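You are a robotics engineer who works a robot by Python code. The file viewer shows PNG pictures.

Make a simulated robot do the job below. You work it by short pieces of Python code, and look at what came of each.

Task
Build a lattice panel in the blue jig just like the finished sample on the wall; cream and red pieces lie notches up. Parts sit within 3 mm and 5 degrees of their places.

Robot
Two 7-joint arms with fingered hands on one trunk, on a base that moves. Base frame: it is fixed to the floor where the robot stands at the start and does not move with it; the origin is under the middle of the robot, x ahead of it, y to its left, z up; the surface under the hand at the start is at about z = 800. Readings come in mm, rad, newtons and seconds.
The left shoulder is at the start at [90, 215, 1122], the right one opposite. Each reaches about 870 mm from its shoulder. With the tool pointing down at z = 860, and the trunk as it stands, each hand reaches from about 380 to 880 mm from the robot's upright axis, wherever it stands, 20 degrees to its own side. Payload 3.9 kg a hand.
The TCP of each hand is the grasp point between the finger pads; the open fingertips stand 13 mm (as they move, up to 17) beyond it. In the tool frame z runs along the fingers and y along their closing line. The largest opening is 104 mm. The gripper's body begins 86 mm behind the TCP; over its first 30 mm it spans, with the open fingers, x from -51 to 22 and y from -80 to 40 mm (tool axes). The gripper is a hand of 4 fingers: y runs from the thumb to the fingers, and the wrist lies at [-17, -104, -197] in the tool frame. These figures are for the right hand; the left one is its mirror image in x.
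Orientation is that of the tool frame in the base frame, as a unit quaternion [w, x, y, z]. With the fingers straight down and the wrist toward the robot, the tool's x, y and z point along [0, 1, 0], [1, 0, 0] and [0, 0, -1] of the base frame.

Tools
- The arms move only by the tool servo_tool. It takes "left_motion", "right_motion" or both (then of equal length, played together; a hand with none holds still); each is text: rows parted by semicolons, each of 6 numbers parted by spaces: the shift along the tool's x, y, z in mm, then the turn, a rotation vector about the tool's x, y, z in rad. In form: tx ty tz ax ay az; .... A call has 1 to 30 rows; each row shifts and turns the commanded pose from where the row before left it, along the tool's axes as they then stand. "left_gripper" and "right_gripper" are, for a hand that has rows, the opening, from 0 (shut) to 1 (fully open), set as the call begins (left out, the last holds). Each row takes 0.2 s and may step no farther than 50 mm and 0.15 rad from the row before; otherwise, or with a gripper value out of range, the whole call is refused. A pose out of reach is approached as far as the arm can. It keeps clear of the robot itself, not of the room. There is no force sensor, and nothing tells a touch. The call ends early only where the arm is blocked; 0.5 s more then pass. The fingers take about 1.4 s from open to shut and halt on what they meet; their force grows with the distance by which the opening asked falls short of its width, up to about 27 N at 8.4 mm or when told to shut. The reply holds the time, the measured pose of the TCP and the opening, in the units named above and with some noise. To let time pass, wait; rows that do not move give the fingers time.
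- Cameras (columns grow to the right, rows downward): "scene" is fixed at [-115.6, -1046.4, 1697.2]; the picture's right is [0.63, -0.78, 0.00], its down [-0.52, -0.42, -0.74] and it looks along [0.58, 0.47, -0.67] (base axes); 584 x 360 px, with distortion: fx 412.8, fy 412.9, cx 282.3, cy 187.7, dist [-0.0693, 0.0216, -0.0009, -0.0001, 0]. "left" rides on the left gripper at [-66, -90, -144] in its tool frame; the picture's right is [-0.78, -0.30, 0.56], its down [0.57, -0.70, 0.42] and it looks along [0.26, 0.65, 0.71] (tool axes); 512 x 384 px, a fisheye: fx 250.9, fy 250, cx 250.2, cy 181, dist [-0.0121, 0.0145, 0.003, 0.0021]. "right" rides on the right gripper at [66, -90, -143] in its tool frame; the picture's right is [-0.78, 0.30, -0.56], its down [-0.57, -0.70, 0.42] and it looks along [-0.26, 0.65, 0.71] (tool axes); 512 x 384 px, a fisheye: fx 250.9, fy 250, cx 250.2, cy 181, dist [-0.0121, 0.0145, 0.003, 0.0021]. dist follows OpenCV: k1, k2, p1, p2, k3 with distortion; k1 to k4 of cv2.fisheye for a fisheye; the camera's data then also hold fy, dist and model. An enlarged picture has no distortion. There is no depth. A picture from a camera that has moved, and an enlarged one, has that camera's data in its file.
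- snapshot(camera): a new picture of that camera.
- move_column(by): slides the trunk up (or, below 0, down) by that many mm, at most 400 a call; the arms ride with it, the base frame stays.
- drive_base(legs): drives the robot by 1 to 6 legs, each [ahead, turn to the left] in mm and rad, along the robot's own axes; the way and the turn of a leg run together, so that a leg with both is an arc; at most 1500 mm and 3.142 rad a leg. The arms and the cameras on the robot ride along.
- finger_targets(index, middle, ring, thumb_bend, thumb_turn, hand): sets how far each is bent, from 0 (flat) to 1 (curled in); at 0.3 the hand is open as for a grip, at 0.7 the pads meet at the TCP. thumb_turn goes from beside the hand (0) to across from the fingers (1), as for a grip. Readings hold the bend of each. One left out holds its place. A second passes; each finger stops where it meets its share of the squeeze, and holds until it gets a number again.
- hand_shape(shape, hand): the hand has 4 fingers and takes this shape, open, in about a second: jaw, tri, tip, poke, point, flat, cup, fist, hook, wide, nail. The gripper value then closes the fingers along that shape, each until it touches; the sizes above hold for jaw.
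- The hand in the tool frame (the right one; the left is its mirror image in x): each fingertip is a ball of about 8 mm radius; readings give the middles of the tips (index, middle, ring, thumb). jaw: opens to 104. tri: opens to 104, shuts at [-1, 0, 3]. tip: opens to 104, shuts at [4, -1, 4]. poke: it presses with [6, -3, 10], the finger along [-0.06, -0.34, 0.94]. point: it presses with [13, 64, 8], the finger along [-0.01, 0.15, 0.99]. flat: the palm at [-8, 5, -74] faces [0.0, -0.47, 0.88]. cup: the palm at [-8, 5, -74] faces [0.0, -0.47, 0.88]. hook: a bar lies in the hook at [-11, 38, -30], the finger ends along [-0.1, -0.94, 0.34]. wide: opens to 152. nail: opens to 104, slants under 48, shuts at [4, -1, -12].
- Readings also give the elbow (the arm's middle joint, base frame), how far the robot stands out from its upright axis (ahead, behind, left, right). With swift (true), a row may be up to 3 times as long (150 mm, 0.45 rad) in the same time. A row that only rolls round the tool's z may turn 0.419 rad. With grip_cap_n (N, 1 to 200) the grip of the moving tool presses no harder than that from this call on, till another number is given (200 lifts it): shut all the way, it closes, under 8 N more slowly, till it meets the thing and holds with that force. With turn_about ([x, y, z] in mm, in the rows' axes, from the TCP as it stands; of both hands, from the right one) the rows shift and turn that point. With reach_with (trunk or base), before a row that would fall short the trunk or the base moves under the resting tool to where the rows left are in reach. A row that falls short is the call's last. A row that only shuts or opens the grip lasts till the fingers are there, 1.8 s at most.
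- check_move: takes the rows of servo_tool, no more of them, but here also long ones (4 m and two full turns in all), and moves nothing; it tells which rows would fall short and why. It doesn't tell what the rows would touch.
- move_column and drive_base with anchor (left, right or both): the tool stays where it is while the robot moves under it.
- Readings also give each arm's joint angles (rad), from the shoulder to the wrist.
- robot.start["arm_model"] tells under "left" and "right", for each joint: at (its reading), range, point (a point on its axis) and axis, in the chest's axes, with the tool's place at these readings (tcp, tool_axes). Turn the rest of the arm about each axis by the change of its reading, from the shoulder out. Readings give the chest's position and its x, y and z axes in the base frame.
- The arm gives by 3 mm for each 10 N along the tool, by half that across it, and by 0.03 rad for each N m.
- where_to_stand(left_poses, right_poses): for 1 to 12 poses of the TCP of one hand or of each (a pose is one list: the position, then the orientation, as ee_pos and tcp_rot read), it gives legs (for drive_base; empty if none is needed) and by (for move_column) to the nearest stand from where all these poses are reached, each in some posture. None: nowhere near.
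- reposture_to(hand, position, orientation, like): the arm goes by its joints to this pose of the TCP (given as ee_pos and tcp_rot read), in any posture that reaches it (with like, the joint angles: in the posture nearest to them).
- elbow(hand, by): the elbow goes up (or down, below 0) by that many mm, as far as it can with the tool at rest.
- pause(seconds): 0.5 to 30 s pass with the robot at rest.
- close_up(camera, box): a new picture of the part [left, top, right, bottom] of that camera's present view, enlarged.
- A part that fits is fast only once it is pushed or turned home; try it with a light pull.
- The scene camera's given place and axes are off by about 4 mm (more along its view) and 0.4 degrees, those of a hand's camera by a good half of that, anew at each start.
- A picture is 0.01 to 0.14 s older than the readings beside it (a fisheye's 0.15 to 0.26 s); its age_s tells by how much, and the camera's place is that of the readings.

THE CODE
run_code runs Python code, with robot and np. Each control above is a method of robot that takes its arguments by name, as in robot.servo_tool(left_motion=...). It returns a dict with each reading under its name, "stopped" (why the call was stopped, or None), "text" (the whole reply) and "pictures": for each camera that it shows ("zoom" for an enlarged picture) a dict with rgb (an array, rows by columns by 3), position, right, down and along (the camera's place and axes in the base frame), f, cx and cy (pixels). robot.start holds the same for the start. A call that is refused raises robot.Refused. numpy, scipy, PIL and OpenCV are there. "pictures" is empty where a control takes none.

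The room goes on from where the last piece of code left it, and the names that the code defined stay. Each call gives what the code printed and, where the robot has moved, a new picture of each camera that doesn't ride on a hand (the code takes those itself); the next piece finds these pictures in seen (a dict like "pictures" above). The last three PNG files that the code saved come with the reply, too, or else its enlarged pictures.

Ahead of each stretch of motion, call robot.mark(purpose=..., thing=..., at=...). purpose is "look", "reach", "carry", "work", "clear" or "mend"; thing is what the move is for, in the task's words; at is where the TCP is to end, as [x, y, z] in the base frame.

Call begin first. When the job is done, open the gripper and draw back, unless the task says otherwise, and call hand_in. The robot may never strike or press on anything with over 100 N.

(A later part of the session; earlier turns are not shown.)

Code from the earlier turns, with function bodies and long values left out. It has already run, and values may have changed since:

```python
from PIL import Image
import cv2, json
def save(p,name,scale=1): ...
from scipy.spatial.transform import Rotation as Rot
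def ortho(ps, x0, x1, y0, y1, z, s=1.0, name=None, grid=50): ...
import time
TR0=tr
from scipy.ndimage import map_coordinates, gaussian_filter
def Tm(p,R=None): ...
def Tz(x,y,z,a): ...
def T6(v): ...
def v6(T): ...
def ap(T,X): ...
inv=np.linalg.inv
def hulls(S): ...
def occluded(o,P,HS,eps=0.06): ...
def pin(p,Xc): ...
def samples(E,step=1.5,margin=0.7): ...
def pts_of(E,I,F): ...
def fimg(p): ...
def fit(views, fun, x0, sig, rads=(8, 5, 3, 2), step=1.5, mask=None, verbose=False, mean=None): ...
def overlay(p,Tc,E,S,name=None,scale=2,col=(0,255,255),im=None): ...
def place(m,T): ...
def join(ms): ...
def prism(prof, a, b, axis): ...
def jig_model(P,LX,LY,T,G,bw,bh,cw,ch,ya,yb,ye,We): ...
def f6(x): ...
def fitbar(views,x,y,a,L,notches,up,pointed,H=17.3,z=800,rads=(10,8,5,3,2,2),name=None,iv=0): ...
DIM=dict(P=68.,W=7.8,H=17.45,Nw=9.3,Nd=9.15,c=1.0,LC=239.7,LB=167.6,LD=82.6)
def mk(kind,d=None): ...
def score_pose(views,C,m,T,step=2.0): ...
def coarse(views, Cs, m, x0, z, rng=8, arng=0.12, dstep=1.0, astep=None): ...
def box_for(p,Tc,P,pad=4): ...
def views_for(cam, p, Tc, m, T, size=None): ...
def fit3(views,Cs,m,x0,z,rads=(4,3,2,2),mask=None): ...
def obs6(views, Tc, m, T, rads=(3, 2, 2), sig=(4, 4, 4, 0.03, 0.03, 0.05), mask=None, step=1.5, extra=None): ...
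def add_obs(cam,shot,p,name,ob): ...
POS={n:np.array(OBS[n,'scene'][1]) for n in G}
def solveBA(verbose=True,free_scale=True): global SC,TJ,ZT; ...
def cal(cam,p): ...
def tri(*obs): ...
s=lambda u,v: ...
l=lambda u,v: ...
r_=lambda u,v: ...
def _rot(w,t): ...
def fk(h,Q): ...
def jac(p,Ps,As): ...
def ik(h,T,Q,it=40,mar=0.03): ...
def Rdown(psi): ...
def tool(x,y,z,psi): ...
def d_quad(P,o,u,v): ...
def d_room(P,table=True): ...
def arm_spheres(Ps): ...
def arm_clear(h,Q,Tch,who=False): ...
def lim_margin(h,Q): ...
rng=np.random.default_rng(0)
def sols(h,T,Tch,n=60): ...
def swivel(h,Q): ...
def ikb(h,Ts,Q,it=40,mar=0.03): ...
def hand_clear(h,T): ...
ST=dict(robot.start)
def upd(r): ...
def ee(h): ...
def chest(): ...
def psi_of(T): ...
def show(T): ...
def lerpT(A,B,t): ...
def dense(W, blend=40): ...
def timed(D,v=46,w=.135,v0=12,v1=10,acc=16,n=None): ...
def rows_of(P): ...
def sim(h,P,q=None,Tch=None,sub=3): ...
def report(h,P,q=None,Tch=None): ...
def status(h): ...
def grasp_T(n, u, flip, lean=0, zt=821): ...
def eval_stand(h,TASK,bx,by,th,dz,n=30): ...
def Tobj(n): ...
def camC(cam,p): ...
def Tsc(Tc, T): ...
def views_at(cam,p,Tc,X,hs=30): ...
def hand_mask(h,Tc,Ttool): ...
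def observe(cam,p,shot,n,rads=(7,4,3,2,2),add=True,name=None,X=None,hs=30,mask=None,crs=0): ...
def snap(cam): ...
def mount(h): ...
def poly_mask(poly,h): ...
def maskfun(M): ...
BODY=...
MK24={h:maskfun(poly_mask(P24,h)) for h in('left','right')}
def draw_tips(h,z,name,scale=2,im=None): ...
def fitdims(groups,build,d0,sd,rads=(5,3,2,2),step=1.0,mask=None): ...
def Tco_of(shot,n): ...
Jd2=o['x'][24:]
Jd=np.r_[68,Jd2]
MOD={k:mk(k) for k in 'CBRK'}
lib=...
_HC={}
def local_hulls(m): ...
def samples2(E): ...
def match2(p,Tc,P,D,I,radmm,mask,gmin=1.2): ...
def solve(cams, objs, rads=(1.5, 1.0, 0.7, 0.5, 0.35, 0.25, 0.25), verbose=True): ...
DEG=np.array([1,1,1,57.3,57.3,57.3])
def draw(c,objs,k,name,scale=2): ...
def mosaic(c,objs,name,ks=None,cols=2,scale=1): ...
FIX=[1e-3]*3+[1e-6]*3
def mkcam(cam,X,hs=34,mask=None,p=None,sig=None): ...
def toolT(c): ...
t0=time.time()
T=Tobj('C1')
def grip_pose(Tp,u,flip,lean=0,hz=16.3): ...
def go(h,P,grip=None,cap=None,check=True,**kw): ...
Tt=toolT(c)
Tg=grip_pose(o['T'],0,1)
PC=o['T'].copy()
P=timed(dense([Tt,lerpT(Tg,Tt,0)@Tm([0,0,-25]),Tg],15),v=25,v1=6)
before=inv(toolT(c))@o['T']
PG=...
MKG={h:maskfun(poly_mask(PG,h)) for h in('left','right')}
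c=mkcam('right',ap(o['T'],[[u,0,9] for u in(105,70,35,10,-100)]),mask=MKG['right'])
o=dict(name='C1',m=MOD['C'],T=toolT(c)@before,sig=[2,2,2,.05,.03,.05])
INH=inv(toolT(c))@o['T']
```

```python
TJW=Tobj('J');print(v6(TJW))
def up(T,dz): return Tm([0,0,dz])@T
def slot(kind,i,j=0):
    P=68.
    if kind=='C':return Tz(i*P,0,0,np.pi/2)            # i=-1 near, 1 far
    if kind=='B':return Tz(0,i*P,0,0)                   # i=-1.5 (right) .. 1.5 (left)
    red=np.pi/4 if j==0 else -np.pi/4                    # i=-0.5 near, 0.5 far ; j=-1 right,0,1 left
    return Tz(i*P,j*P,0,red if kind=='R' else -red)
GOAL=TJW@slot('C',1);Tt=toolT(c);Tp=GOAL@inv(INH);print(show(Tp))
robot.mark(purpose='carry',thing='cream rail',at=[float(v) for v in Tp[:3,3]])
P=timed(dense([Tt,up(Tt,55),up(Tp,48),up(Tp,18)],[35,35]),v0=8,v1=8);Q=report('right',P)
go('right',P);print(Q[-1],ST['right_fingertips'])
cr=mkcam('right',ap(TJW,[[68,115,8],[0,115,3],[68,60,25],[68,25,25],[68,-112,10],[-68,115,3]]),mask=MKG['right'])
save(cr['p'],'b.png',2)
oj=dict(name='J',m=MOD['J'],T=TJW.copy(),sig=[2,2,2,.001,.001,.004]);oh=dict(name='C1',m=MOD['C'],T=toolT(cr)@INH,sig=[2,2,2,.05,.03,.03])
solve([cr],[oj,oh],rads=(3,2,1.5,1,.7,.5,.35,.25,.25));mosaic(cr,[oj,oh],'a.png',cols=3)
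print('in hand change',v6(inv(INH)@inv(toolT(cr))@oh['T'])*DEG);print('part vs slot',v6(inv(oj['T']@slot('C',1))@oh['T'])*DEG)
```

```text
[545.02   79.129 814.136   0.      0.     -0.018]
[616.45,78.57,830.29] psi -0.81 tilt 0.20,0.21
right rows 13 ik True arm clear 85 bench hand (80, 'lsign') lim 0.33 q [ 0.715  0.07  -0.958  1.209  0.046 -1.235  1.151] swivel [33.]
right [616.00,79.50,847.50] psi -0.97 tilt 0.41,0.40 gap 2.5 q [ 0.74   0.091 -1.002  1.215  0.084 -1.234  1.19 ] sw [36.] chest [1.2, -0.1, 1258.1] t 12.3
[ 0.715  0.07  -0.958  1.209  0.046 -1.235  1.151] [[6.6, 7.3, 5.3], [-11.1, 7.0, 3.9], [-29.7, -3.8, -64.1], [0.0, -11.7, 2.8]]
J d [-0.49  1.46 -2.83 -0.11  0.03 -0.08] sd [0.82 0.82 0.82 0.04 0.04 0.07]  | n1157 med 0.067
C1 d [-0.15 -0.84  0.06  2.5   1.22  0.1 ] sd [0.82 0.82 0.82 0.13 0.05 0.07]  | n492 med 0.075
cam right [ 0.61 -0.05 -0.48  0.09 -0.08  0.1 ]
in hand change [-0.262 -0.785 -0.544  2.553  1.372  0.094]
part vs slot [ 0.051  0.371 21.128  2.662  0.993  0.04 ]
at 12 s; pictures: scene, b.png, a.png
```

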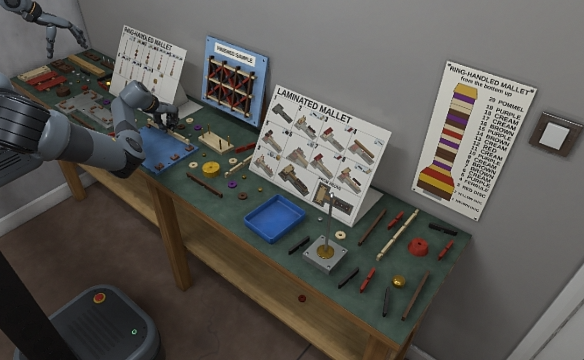

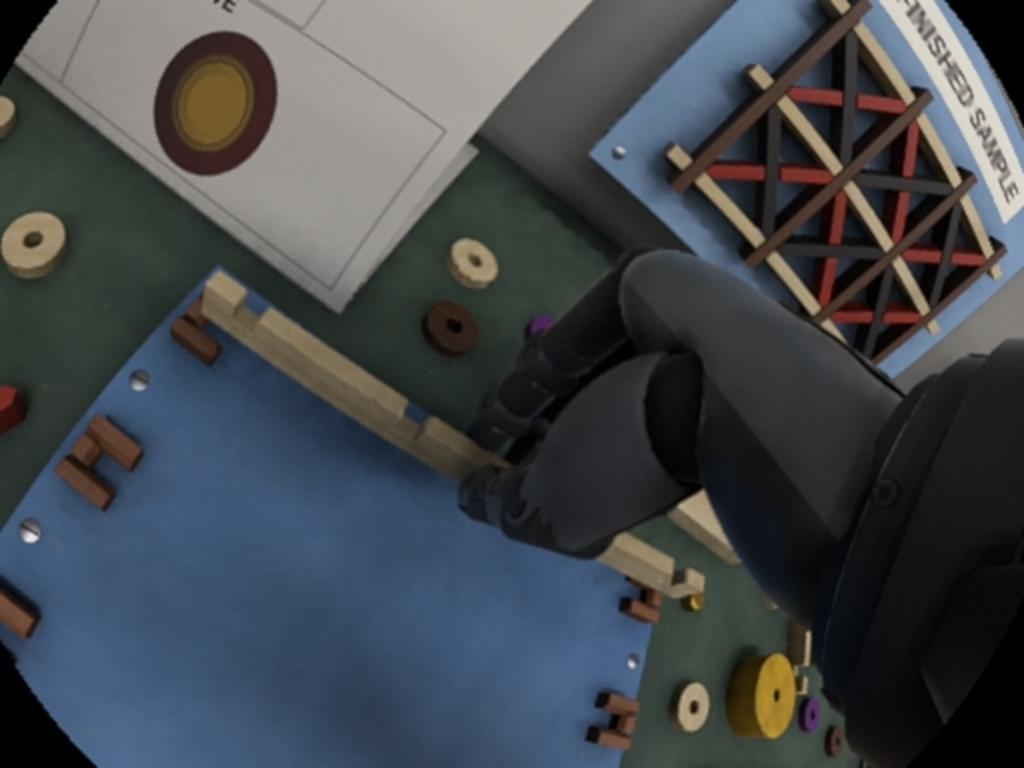

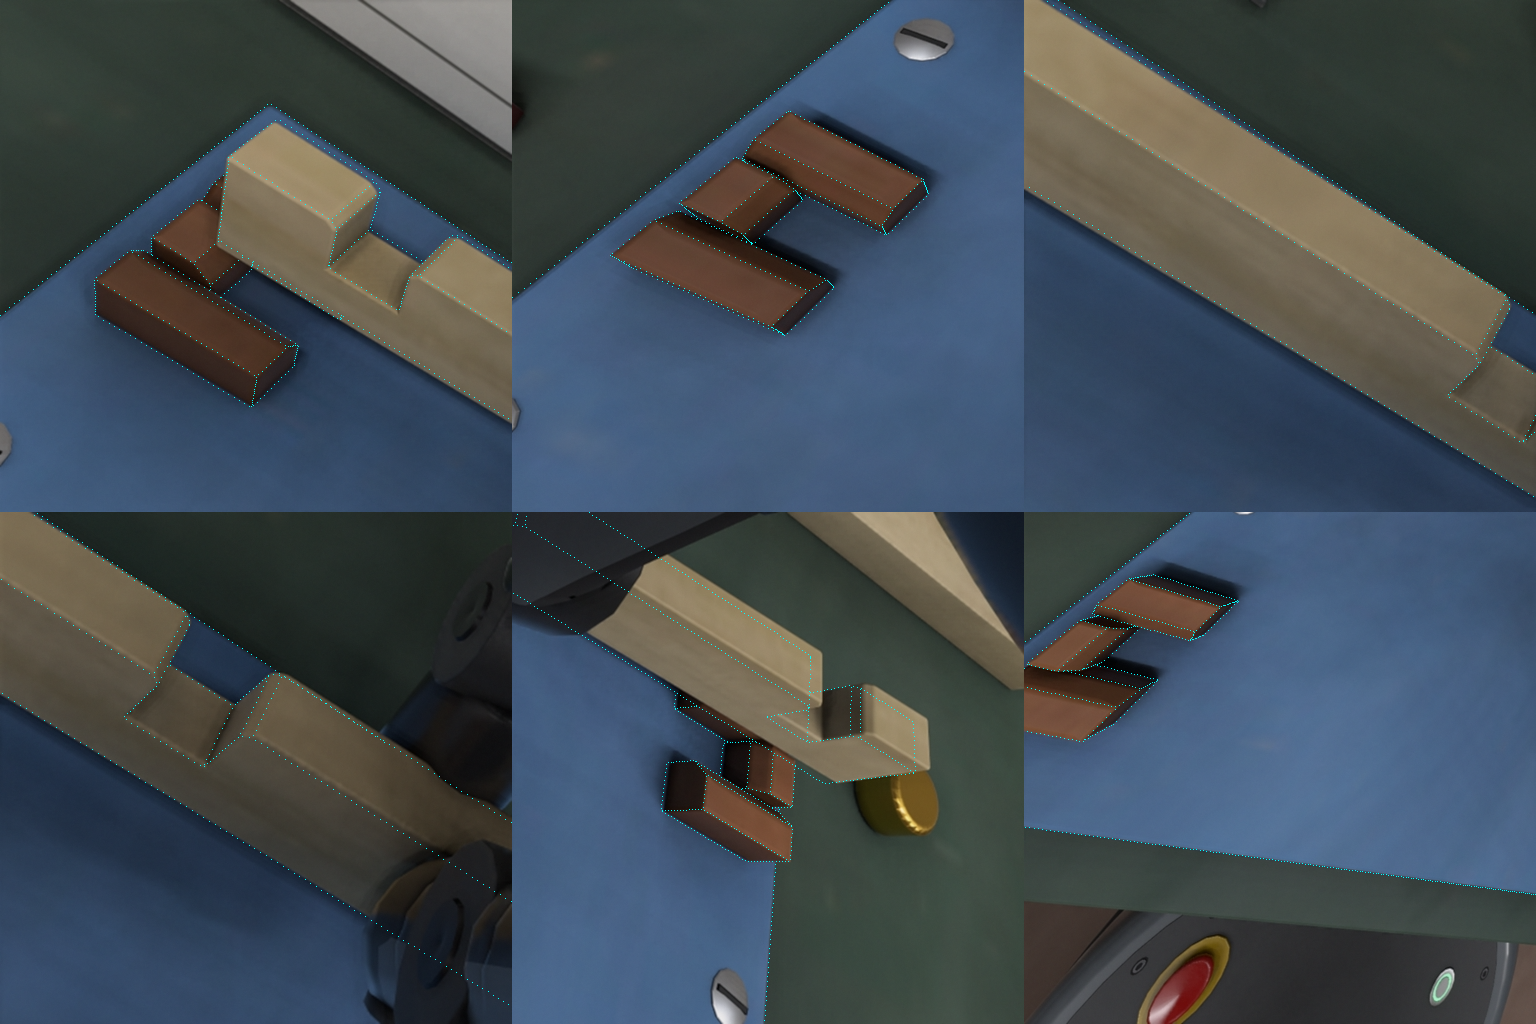

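```python
lib=r'''
from scipy.optimize import minimize
def dscore_setup(c,o,blur):
    _,HS,(I,Xl,Dl)=local_hulls(o['m']);vis=~occluded(ap(inv(o['T']),c['T'][:3,3]),Xl,HS);out=[]
    P=ap(o['T'],Xl);Ti=inv(c['T']);seen=np.zeros(len(P))
    for p in c['views']:
        Pc=ap(Ti,P);uv=pin(p,Pc);h,w=p['rgb'].shape[:2];k=vis&(uv[:,0]>10)&(uv[:,0]<w-10)&(uv[:,1]>10)&(uv[:,1]<h-10);k=np.nonzero(k)[0]
        if c.get('mask') is not None and len(k):k=k[c['mask'](p,P[k],uv[k])]
        if len(k)<3:continue
        pxmm=p['f']/np.median(Pc[k,2]);im=gaussian_filter(np.asarray(p['rgb'],np.float32),(max(.7,blur*pxmm),)*2+(0,));gy,gx=np.gradient(im,axis=(0,1))
        t=pin(p,ap(Ti,ap(o['T'],Xl[k]+.1*Dl[k])))-uv[k];t/=np.linalg.norm(t,axis=1)[:,None]+1e-9
        out.append((p,k,np.dstack([gx,gy])*max(.7,blur*pxmm),np.c_[-t[:,1],t[:,0]]));seen[k]+=1
    return out,Xl,seen
def dscore(setup,Tc,Ts):
    out,Xl,seen=setup;A=inv(Tc)@Ts;sc=np.zeros(len(Ts))
    for p,k,g,n in out:
        uv=pin(p,np.einsum('bij,nj->bni',A[:,:3,:3],Xl[k])+A[:,None,:3,3]).astype(np.float32)
        gx=cv2.remap(np.ascontiguousarray(g[...,:3]),uv[...,0],uv[...,1],cv2.INTER_LINEAR);gy=cv2.remap(np.ascontiguousarray(g[...,3:]),uv[...,0],uv[...,1],cv2.INTER_LINEAR)
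        sc+=(np.sqrt(np.linalg.norm(gx*n[None,:,0,None]+gy*n[None,:,1,None],axis=2))/seen[k]).sum(1)
    return sc
def T6b(V):
    T=np.tile(np.eye(4),(len(V),1,1));T[:,:3,3]=V[:,:3];T[:,:3,:3]=Rot.from_rotvec(V[:,3:]).as_matrix();return T
def search(cs,o,sig,pivot=(0,0,12),n=900,blurs=(.8,.8,.5,.5,.3,.3,.15,.15)):
    # cross-entropy search of the pose of o (about a pivot in its own frame); sets o['T']
    Pv=Tm(pivot);T0=o['T']@Pv;mu=np.zeros(6);C=np.diag(np.array(sig,float)**2);C0=inv(C);last=None
    for bl in blurs:
        if bl!=last:S=[dscore_setup(c,o,bl) for c in cs];last=bl
        for rep in range(2):
            V=rng.multivariate_normal(mu,C,n);V[0]=mu;Ts=T0@T6b(V)@inv(Pv);sc=sum(dscore(s,c['T'],Ts) for s,c in zip(S,cs))
            sc=sc*(1-0.002*np.einsum('ni,ij,nj->n',V,C0,V));k=np.argsort(-sc)[:max(12,n//16)];d=V[k]-mu;mu=V[k].mean(0);C=.75*(d.T@d/len(k))+.25*C*.8
        o['T']=T0@T6(mu)@inv(Pv)
    return mu
'''
open('lib7.py','w').write(lib);exec(lib)
t0=time.time()
oh=dict(name='C1',m=MOD['C'],T=toolT(cr)@INH,sig=[2,2,2,.1,.05,.05])
print(search([cr],oh,[1,1,1,.06,.02,.01])*DEG,time.time()-t0)
oh['T0']=oh['T'].copy();solve([cr],[oj,oh],rads=(.7,.5,.35,.25,.25));mosaic(cr,[oj,oh],'a.png',cols=3)
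print('in hand change',v6(inv(INH)@inv(toolT(cr))@oh['T'])*DEG);print('part vs slot',v6(inv(oj['T']@slot('C',1))@oh['T'])*DEG)
cl=mkcam('left',ap(TJW,[[60,100,8],[60,0,8],[60,-100,8],[-40,115,8]]),hs=28);cs=mkcam('scene',ap(TJW,[[30,80,8],[30,-80,8]]),hs=28)
mosaic(cl,[oj,oh],'b.png');mosaic(cs,[oj,oh],'c.png')
```

```text
[ 0.038 -1.175  0.57   3.416  2.089  0.193] 2.573085308074951
J d [-0.36  1.42 -2.82 -0.11  0.03 -0.08] sd [0.82 0.82 0.82 0.04 0.04 0.07]  | n1170 med 0.069
C1 d [ 0.01 -0.19 -0.01 -0.15  0.05 -0.03] sd [0.82 0.82 0.82 0.09 0.05 0.07]  | n573 med 0.048
cam right [ 0.68 -0.13 -0.39  0.09 -0.08  0.1 ]
in hand change [-0.355 -0.519  0.568  3.262  2.137  0.171]
part vs slot [-0.046  0.634 22.244  3.371  1.759  0.12 ]
at 12 s; pictures: a.png, b.png, c.png
```

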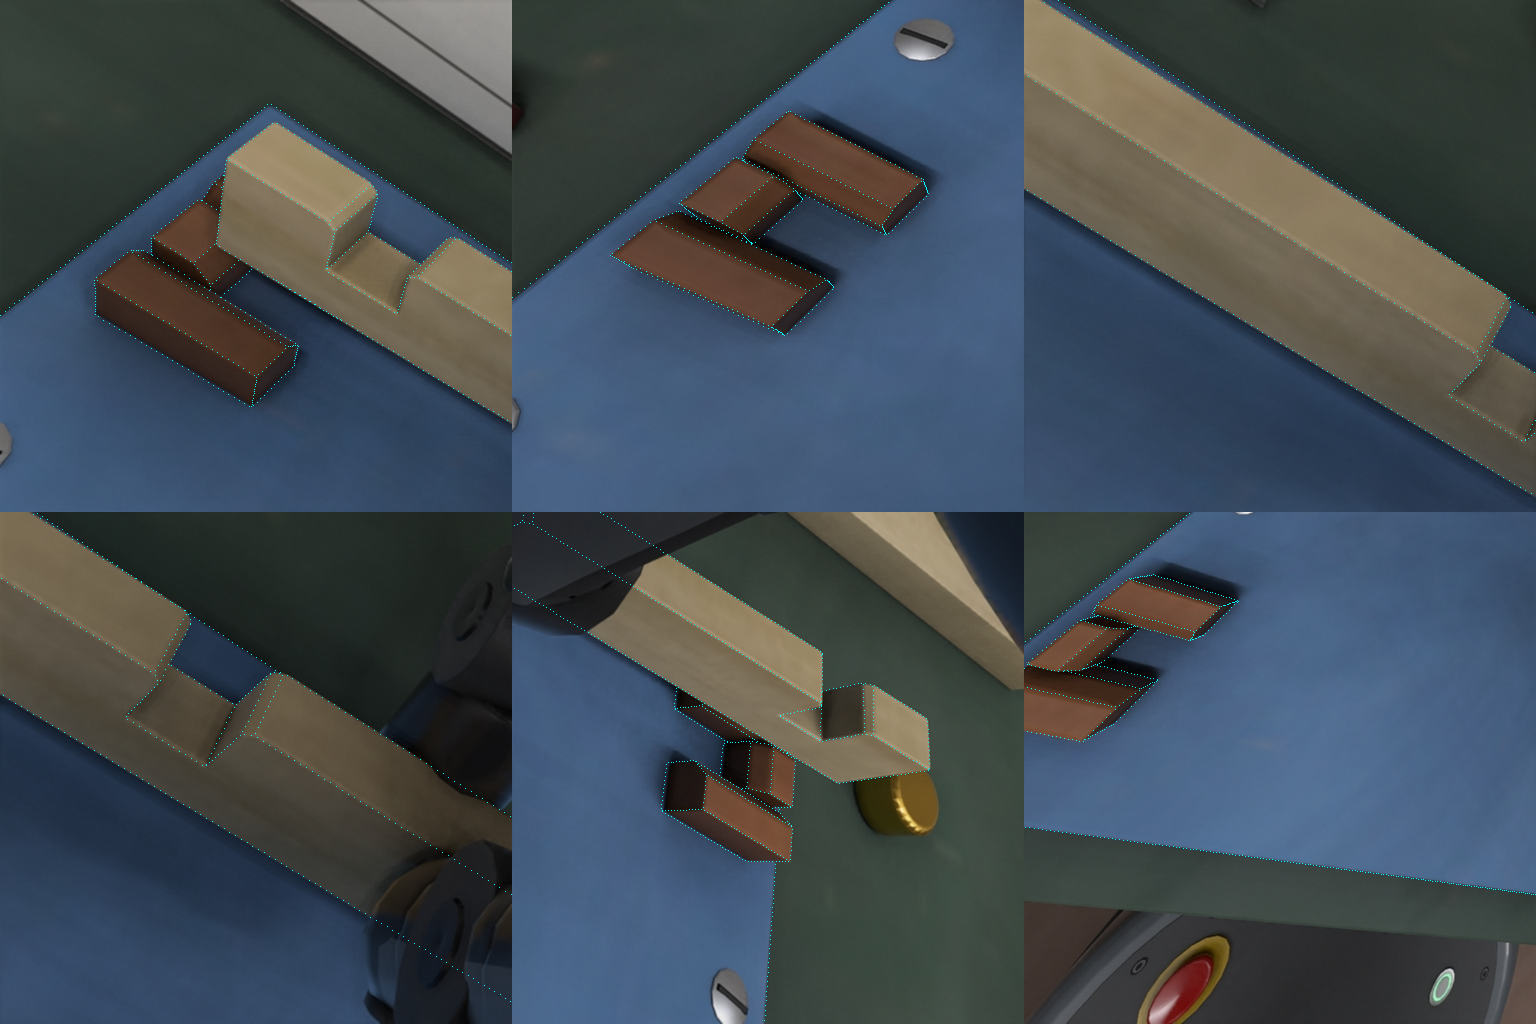

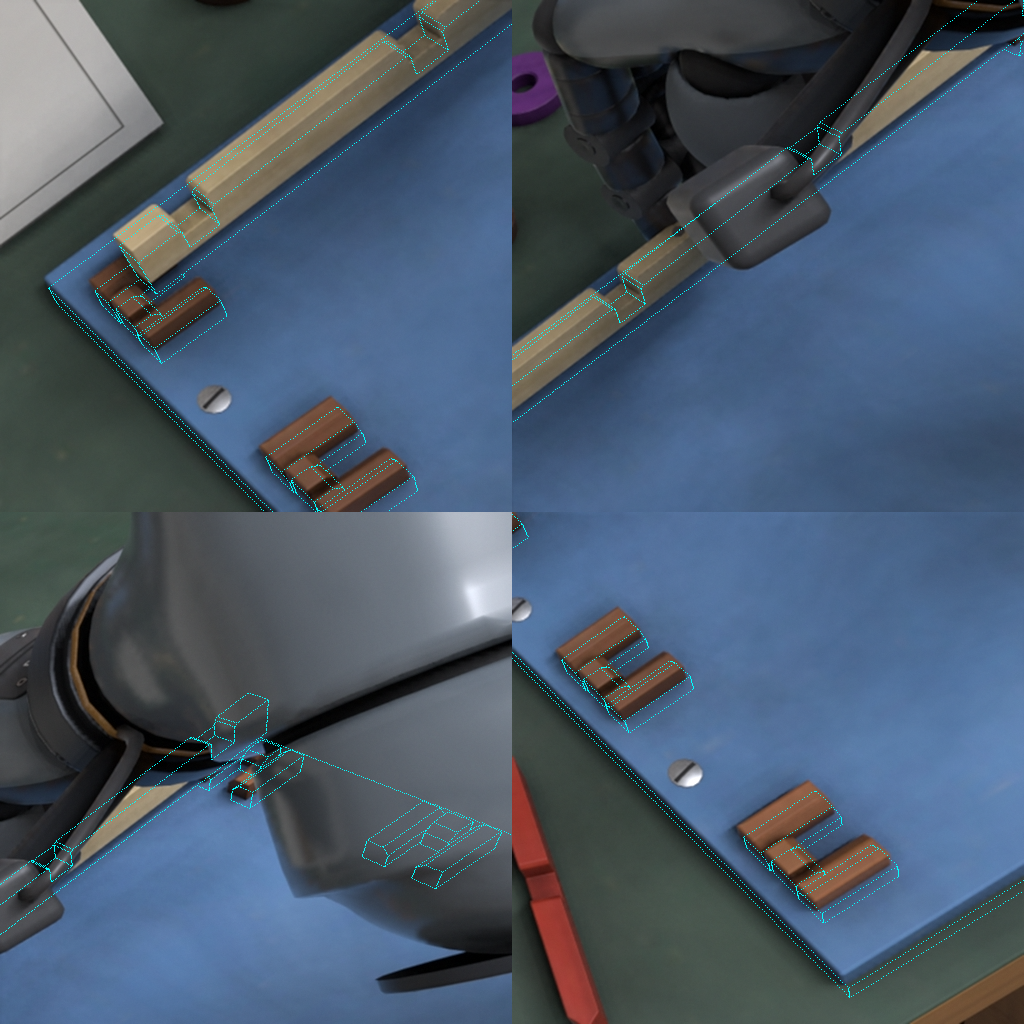

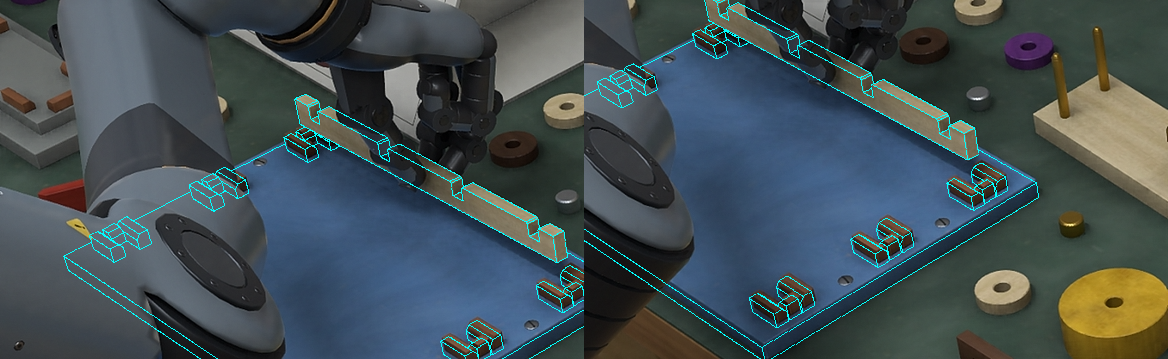

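```python
def group(objs,Tref):
    return join([place(o['m'],inv(Tref)@o['T']) for o in objs])
def locate_cam(c,objs,sig=(2.5,2.5,2,.002,.002,.003),blurs=(1.5,1.5,.8,.8,.4),n=500):
    Tref=objs[0]['T'];g=dict(m=group(objs,Tref),T=Tref.copy());search([c],g,sig,pivot=(0,0,0),n=n,blurs=blurs);_HC.pop(id(g['m']))
    c['T']=Tref@inv(g['T'])@c['T'];c['T0']=c['T'].copy()
oj2=dict(name='J',m=MOD['J'],T=oj['T'].copy(),sig=FIX)
for cc in(cl,cs):
    locate_cam(cc,[oj2,oh])
    o2=dict(name='C1',m=MOD['C'],T=oh['T'].copy(),sig=[2,2,2,.1,.05,.05]);solve([cc],[oj2,o2],rads=(1,.7,.5,.35,.25))
    print(cc['name'],'part vs slot',v6(inv(oj2['T']@slot('C',1))@o2['T'])*DEG)
o2=dict(name='C1',m=MOD['C'],T=oh['T'].copy(),sig=[2,2,2,.1,.05,.05]);solve([cr,cl,cs],[oj2,o2],rads=(.5,.35,.25,.25))
print('all: part vs slot',v6(inv(oj2['T']@slot('C',1))@o2['T'])*DEG)
for cc in(cr,cl,cs):print(cc['name'],v6(inv(camC(cc['name'],cc['p']))@cc['T'])*DEG)
```

```text
J d [-0.  0.  0. -0. -0. -0.] sd [0. 0. 0. 0. 0. 0.]  | n1849 med 0.110
C1 d [ 0.19 -0.01 -0.34 -0.23 -0.52  0.21] sd [0.05 0.08 0.12 0.12 0.05 0.03]  | n914 med 0.102
cam left [ 0.79 -0.98  0.4  -0.08 -0.04  0.07]
left part vs slot [ 0.132  0.644 21.894  3.149  1.232  0.322]
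J d [-0. -0. -0.  0. -0.  0.] sd [0. 0. 0. 0. 0. 0.]  | n2663 med 0.153
C1 d [ 1.46 -0.83 -3.04 -0.83 -0.02 -0.02] sd [1.19 0.76 0.8  0.2  0.04 0.04]  | n1189 med 0.206
cam scene [-1.46 -3.51 -1.25 -0.13  0.06 -0.04]
scene part vs slot [ 1.323 -0.008 19.117  2.541  1.743  0.114]
J d [-0. -0. -0.  0. -0.  0.] sd [0. 0. 0. 0. 0. 0.]  | n1164 med 0.072 | n1847 med 0.108 | n2711 med 0.157
C1 d [-0.02  0.05 -0.16  0.05 -0.01 -0.03] sd [0.01 0.02 0.02 0.06 0.01 0.01]  | n575 med 0.053 | n898 med 0.124 | n1120 med 0.369
cam right [ 0.63  0.04 -0.42  0.12 -0.06  0.14]
cam left [ 0.63 -0.94  0.48 -0.09 -0.02  0.06]
cam scene [-1.39 -3.89 -2.76 -0.15  0.08 -0.03]
all: part vs slot [-0.067  0.689 22.085  3.424  1.754  0.086]
right [ 0.632  0.041 -0.425  0.116 -0.064  0.135]
left [ 2.04   1.818 -0.284 -0.119 -0.04   0.032]
scene [-3.496 -1.072 -7.152 -0.129  0.175 -0.015]
at 12 s; pictures: none, as the robot has not moved
```

```python
TJW=oj['T'].copy();TJW=Tz(*TJW[:3,3],np.arctan2(TJW[1,0],TJW[0,0]));print(v6(TJW))
def move_part(h,c,Tpart,goals,v=14,v1=4,blend=5,**kw):
    Tt=toolT(c);inh=inv(Tt)@Tpart
    P=timed(dense([Tpart]+goals,blend),v=v,w=.05,v0=5,v1=v1,acc=6);P=[T@inv(inh) for T in P];go(h,P,**kw);return inh,P[-1]
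GOAL=oj['T']@slot('C',1)
INH,Texp=move_part('right',cr,oh['T'],[up(GOAL,10.5)])
def look(h,X,held,inh,others=(),hs=34,mask=None,ssig=(1,1,1,.05,.02,.01),verbose=True,name='a.png',cols=3,Texp=None):
    c=mkcam(h,X,hs=hs,mask=mask)
    oj=dict(name='J',m=MOD['J'],T=TJW.copy(),sig=FIX);objs=[oj]+[dict(o) for o in others]
    c['sig']=[2,2,2,.002,.002,.003]
    locate_cam(c,objs,sig=(1.5,1.5,1.5,.0015,.0015,.002),blurs=(.8,.8,.4,.4))
    if held:
        oh=dict(name=held,m=MOD[held[0]],T=toolT(c)@inh,sig=[2,2,2,.1,.05,.05]);search([c],oh,ssig);objs.append(oh)
    solve([c],objs,rads=(.8,.6,.45,.35,.25,.25),verbose=verbose)
    if name:mosaic(c,objs,name,cols=cols)
    if held:print('in hand change',v6(inv(inh)@inv(toolT(c))@oh['T'])*DEG)
    if Texp is not None:print('tool vs expected',v6(inv(Texp)@toolT(c))*DEG)
    return c,objs
XC=lambda i:ap(TJW,[[68*i,115,8],[68*(i-1 if i>-1 else 0),115,3],[68*i,60,20],[68*i,25,20],[68*i,-112,10],[68*(i-1 if i>-1 else 0),-115,3]])
Texp=TJW@inv(oj['T'])@Texp
cr,ob=look('right',XC(1),'C1',INH,mask=MKG['right'],Texp=Texp);oh=ob[-1]
print('part vs slot',v6(inv(TJW@slot('C',1))@oh['T'])*DEG,ST['right_fingertips'])
```

```text
[544.685  80.559 811.312   0.      0.     -0.019]
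right [614.80,78.40,836.90] psi -0.95 tilt -2.98,2.05 gap 2.5 q [ 0.695  0.113 -1.025  1.229  0.007 -1.161  1.248] sw [36.] chest [1.3, -0.1, 1258.1] t 13.4
J d [-0. -0.  0.  0. -0.  0.] sd [0. 0. 0. 0. 0. 0.]  | n1115 med 0.056
C1 d [ 0.18 -0.09 -0.41  0.28  0.18 -0.01] sd [0.01 0.02 0.02 0.08 0.02 0.01]  | n570 med 0.049
cam right [-0.2  -1.55  0.71 -0.48 -0.12 -0.24]
in hand change [ 0.016  0.051 -0.282 -0.063 -0.027 -0.081]
tool vs expected [-0.288 -0.716  0.189  0.744 -0.577 -0.125]
part vs slot [-0.451  0.966 10.011  0.675  0.558  0.044] [[6.6, 7.3, 5.3], [-11.1, 7.0, 3.9], [-29.7, -3.8, -64.1], [0.0, -11.7, 2.8]]
at 13 s; pictures: scene, a.png
```

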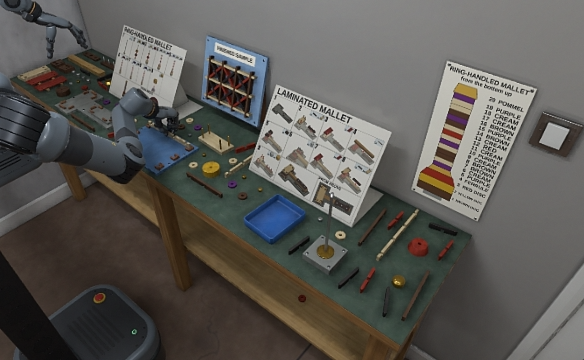

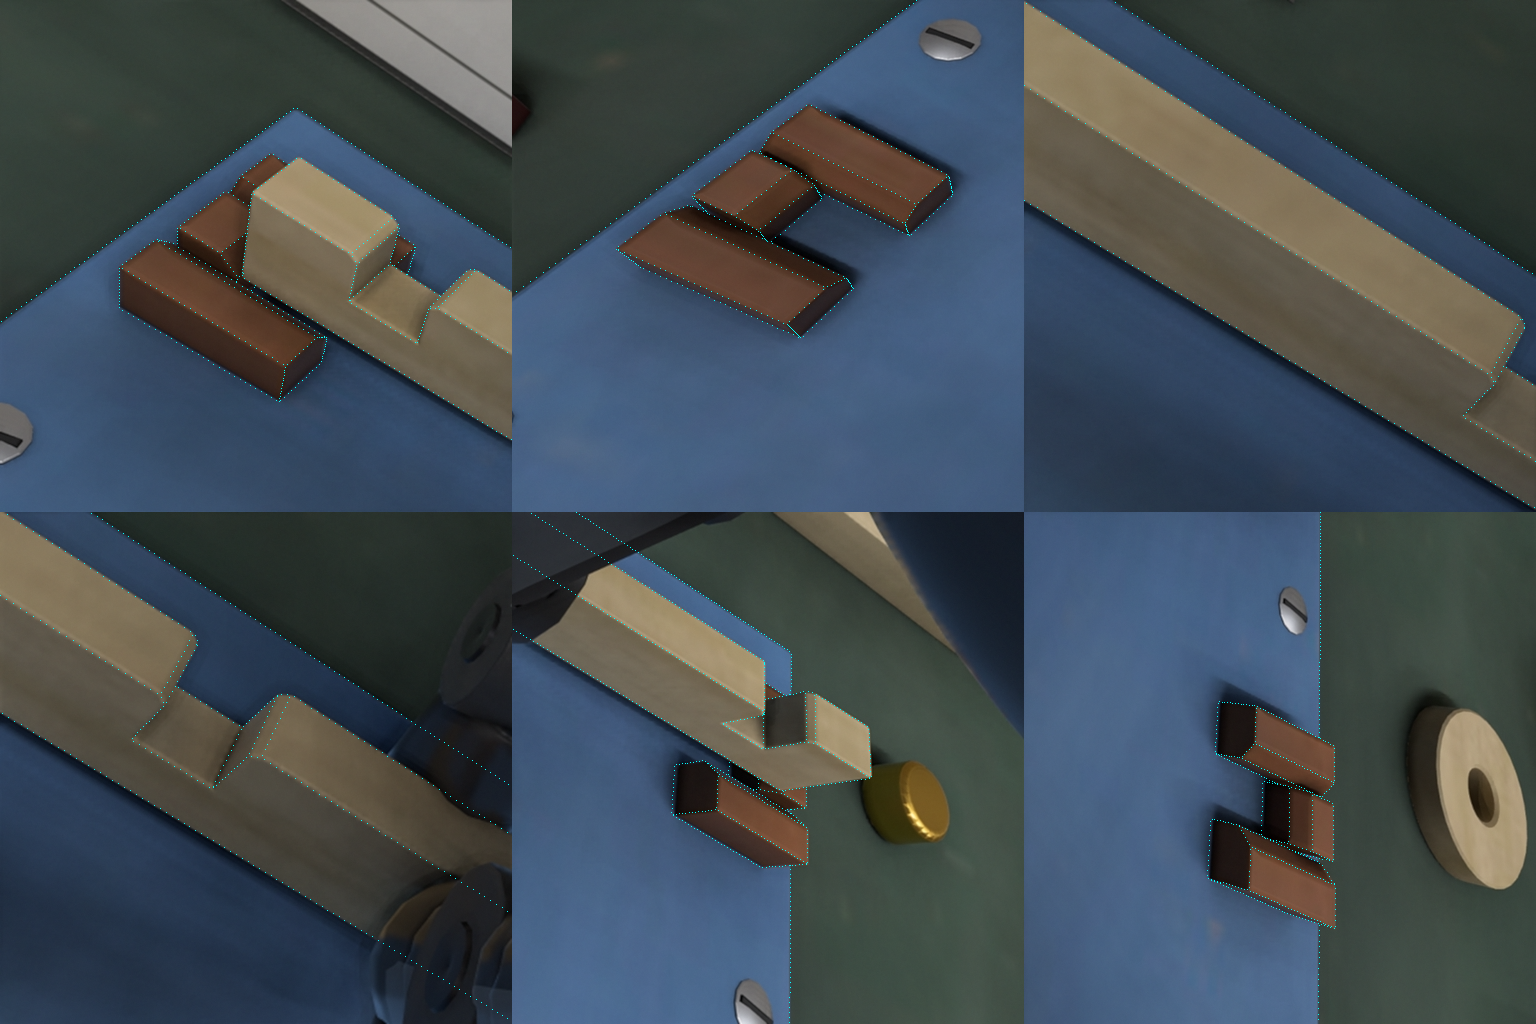

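```python
print(cr['p']['age_s'],cr['p']['position'],cr['p']['along'],[v['age_s'] for v in cr['views']])
r=upd(robot.pause(seconds=0.5));status('right')
cr,ob=look('right',XC(1),'C1',INH,mask=MKG['right'],Texp=Texp,name=None);oh=ob[-1]
print(cr['p']['age_s'],cr['p']['position'],cr['p']['along'])
print('part vs slot',v6(inv(TJW@slot('C',1))@oh['T'])*DEG,ST['right_fingertips'])
```

```text
0.245 [517.9 141.9 976.7] [ 0.682 -0.249 -0.688] [0.245, 0.245, 0.245, 0.245, 0.245, 0.245]
right [614.70,78.40,836.80] psi -0.95 tilt -2.98,2.05 gap 2.5 q [ 0.695  0.113 -1.025  1.229  0.007 -1.161  1.248] sw [36.] chest [1.2, 0.1, 1258.1] t 13.9
J d [0. 0. 0. 0. 0. 0.] sd [0. 0. 0. 0. 0. 0.]  | n1113 med 0.052
C1 d [-0.05  0.04 -0.01 -0.16 -0.01  0.02] sd [0.01 0.02 0.02 0.08 0.02 0.01]  | n570 med 0.046
cam right [-0.09  0.07  0.01  0.    0.01 -0.01]
in hand change [ 0.027  0.072 -0.409 -0.012 -0.042 -0.079]
tool vs expected [-1.324 -0.631  2.131  0.119 -0.21  -0.151]
0.222 [517.9 141.9 976.7] [ 0.682 -0.249 -0.688]
part vs slot [-1.294  0.621  7.882  0.101  0.177  0.065] [[6.6, 7.3, 5.3], [-11.1, 7.0, 3.9], [-29.7, -3.8, -64.1], [0.0, -11.7, 2.8]]
at 14 s; pictures: scene, 234_zoom.png, 235_zoom.png, 236_zoom.png
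```

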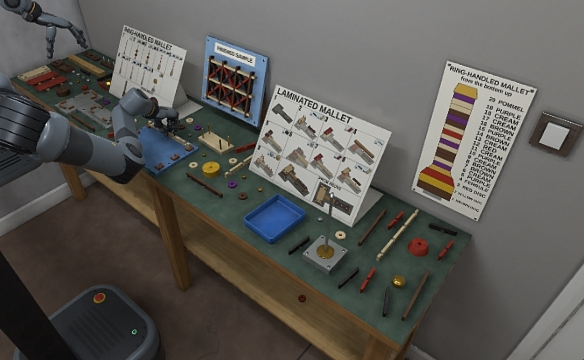

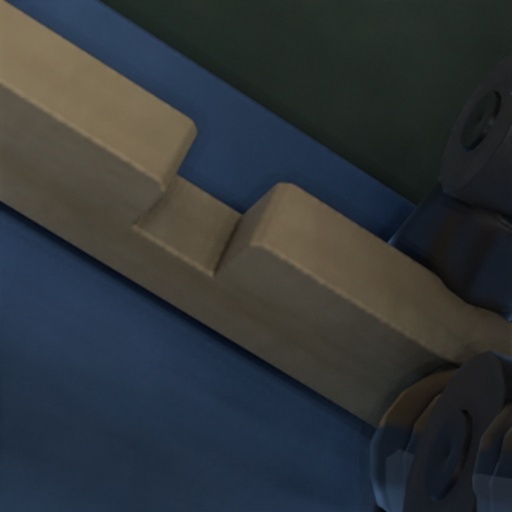

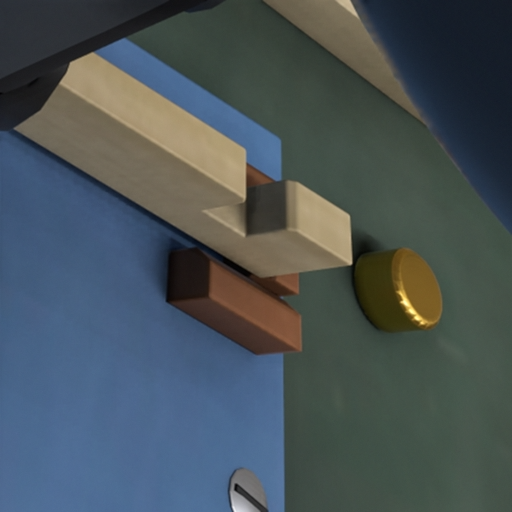

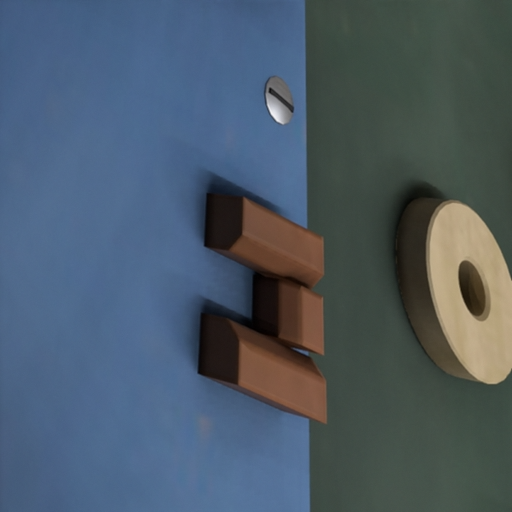

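```python
def settle(): upd(robot.pause(seconds=0.5))
GOAL=TJW@slot('C',1)
INH,Texp=move_part('right',cr,oh['T'],[up(GOAL,6.5),up(GOAL,0.0)],v=5,v1=3,blend=1)
settle()
cr,ob=look('right',XC(1),'C1',INH,mask=MKG['right'],Texp=Texp);oh=ob[-1]
print('part vs slot',v6(inv(TJW@slot('C',1))@oh['T'])*DEG,ST['right_fingertips'])
print('cam vs reported',v6(inv(camC('right',cr['p']))@cr['T'])*DEG, (toolT(cr)[:3,3]-ee('right')[:3,3]))
```

```text
right [616.20,78.80,828.30] psi -0.96 tilt -3.22,2.46 gap 2.5 q [ 0.691  0.105 -1.031  1.199 -0.007 -1.131  1.264] sw [36.] chest [-1.1, 0.2, 1258.2] t 14.9
J d [ 0.  0. -0. -0.  0. -0.] sd [0. 0. 0. 0. 0. 0.]  | n1151 med 0.052
C1 d [-0.09  0.06  0.02 -0.01 -0.07  0.04] sd [0.01 0.02 0.02 0.08 0.01 0.01]  | n553 med 0.035
cam right [ 0.1   0.21 -0.06  0.05 -0.01  0.02]
in hand change [-0.046  0.201  0.351  0.03   0.19   0.129]
tool vs expected [-0.156  0.485 -0.29  -0.265  0.158 -0.031]
part vs slot [-0.171 -0.342  0.649 -0.236  0.034  0.158] [[7.2, 7.1, 3.4], [-11.1, 7.0, 3.9], [-29.7, -3.8, -64.1], [0.0, -11.7, 2.8]]
cam vs reported [-0.862  1.262  0.18   0.043  0.002  0.128] [-1.028  0.587 -0.563]
at 15 s; pictures: scene, a.png
```

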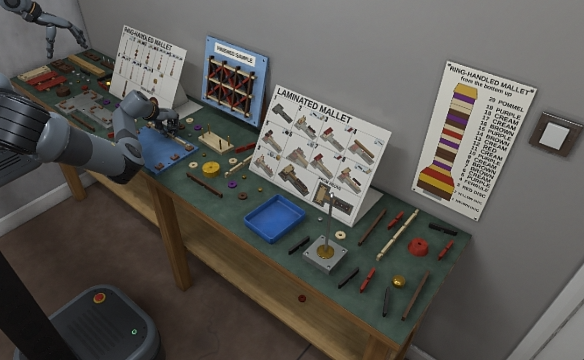

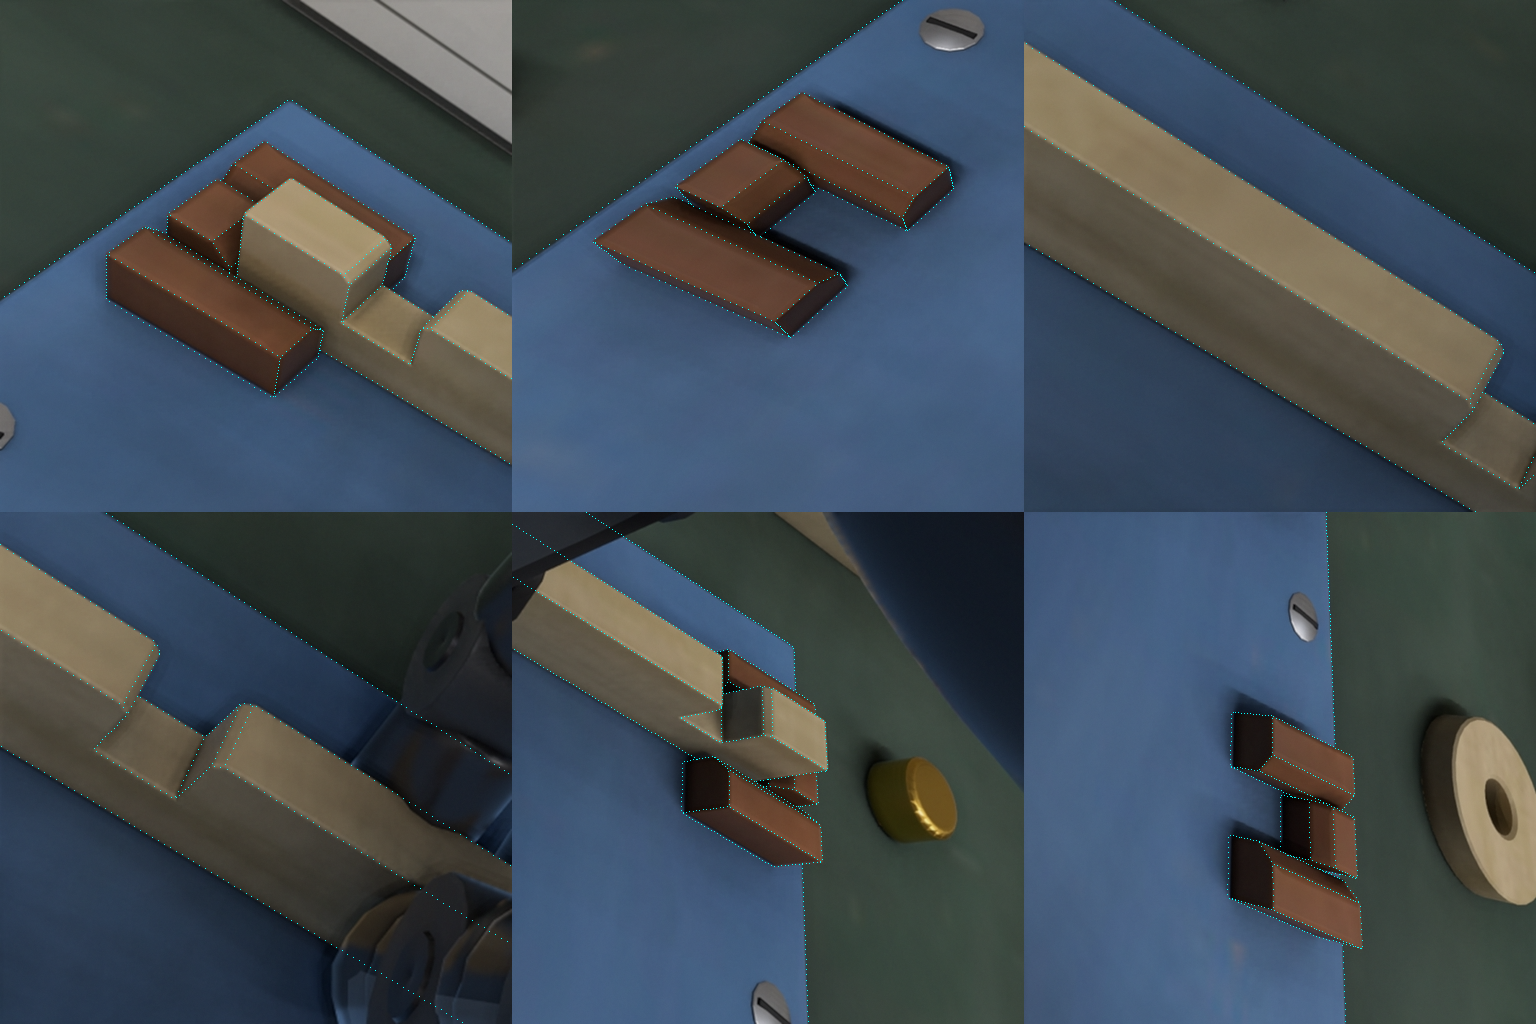

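```python
ZT=802.0
ortho([cal('right',t) for t in TR0],560,860,-330,-130,ZT+7,4,'a.png',grid=20)
def part_T(n): x=POS[n];return Tz(x[0],x[1],ZT,x[2])
Tt=toolT(cr)
for u,fl in((-56,0),(-68,0),(-52,1),(-60,1)):
    Tg2=grip_pose(part_T('C2'),u,fl);print(u,fl,show(Tg2),hand_clear('right',Tg2),hand_clear('right',up(Tg2,40)))
    P=timed(dense([Tt,up(Tt,75),Tm([-40,0,80])@Tg2,up(Tg2,40),Tg2],[35,35,10]));Q=report('right',P)
    Tp=TJW@slot('C',0)@(Tz(0,0,0,0) if fl==0 else Tz(0,0,0,0));inh=inv(Tg2)@part_T('C2')
    for k in(0,np.pi):
        Tp=TJW@slot('C',0)@Tz(0,0,0,k)@inv(inh)
        if abs(psi_of(Tp))<1:
            print('   place',show(Tp));report('right',timed(dense([Tg2,up(Tg2,70),Tm([-100,60,90])@Tg2,up(Tp,70),Tp])),Q[-1])
```

```text
-56 0 [651.65,-244.09,818.30] psi 88.95 tilt 0.00,0.00 (14, 'rsign') (32, 'rsign')
right rows 18 ik False arm clear 40 rsign hand (14, 'rsign') lim 0.33 q [ 1.045  0.443 -0.673  0.36   1.633 -1.345 -1.708] swivel [168.]
   place [545.75,136.55,827.61] psi -1.09 tilt 0.00,0.00
right rows 20 ik True arm clear 45 rsign hand (20, 'rsign') lim 0.38 q [ 0.652 -0.02  -1.104  1.232 -0.055 -1.309  1.316] swivel [31.]
-68 0 [639.65,-243.87,818.30] psi 88.95 tilt 0.00,0.00 (24, 'rsign') (42, 'rsign')
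right rows 18 ik True arm clear 49 rsign hand (24, 'rsign') lim 0.52 q [ 0.925  0.583 -0.763  0.684  1.713 -1.301 -1.565] swivel [71.]
   place [545.98,148.55,827.61] psi -1.09 tilt 0.00,0.00
right rows 20 ik True arm clear 55 rsign hand (30, 'rsign') lim 0.37 q [ 0.711 -0.026 -1.158  1.196  0.001 -1.305  1.369] swivel [35.]
-52 1 [655.65,-244.16,818.30] psi -91.05 tilt 0.00,0.00 (8, 'rsign') (24, 'rsign')
right rows 18 ik True arm clear 71 bench hand (8, 'rsign') lim 0.06 q [ 0.815  0.135 -0.522  0.689 -0.035 -1.649  2.045] swivel [17.]
   place [543.69,28.57,827.61] psi -1.09 tilt 0.00,0.00
right rows 19 ik True arm clear 80 bench hand (13, 'rsign') lim 0.03 q [ 0.275  0.007 -0.758  1.506 -0.305 -1.268  0.912] swivel [9.]
-60 1 [647.65,-244.01,818.30] psi -91.05 tilt 0.00,0.00 (13, 'rsign') (30, 'rsign')
right rows 18 ik True arm clear 71 bench hand (13, 'rsign') lim 0.04 q [ 0.77   0.146 -0.514  0.766 -0.055 -1.683  2.042] swivel [19.]
   place [543.54,20.57,827.61] psi -1.09 tilt 0.00,0.00
right rows 19 ik True arm clear 80 bench hand (19, 'rsign') lim 0.03 q [ 0.256  0.009 -0.738  1.523 -0.311 -1.263  0.886] swivel [8.]
at 15 s; pictures: a.png
```

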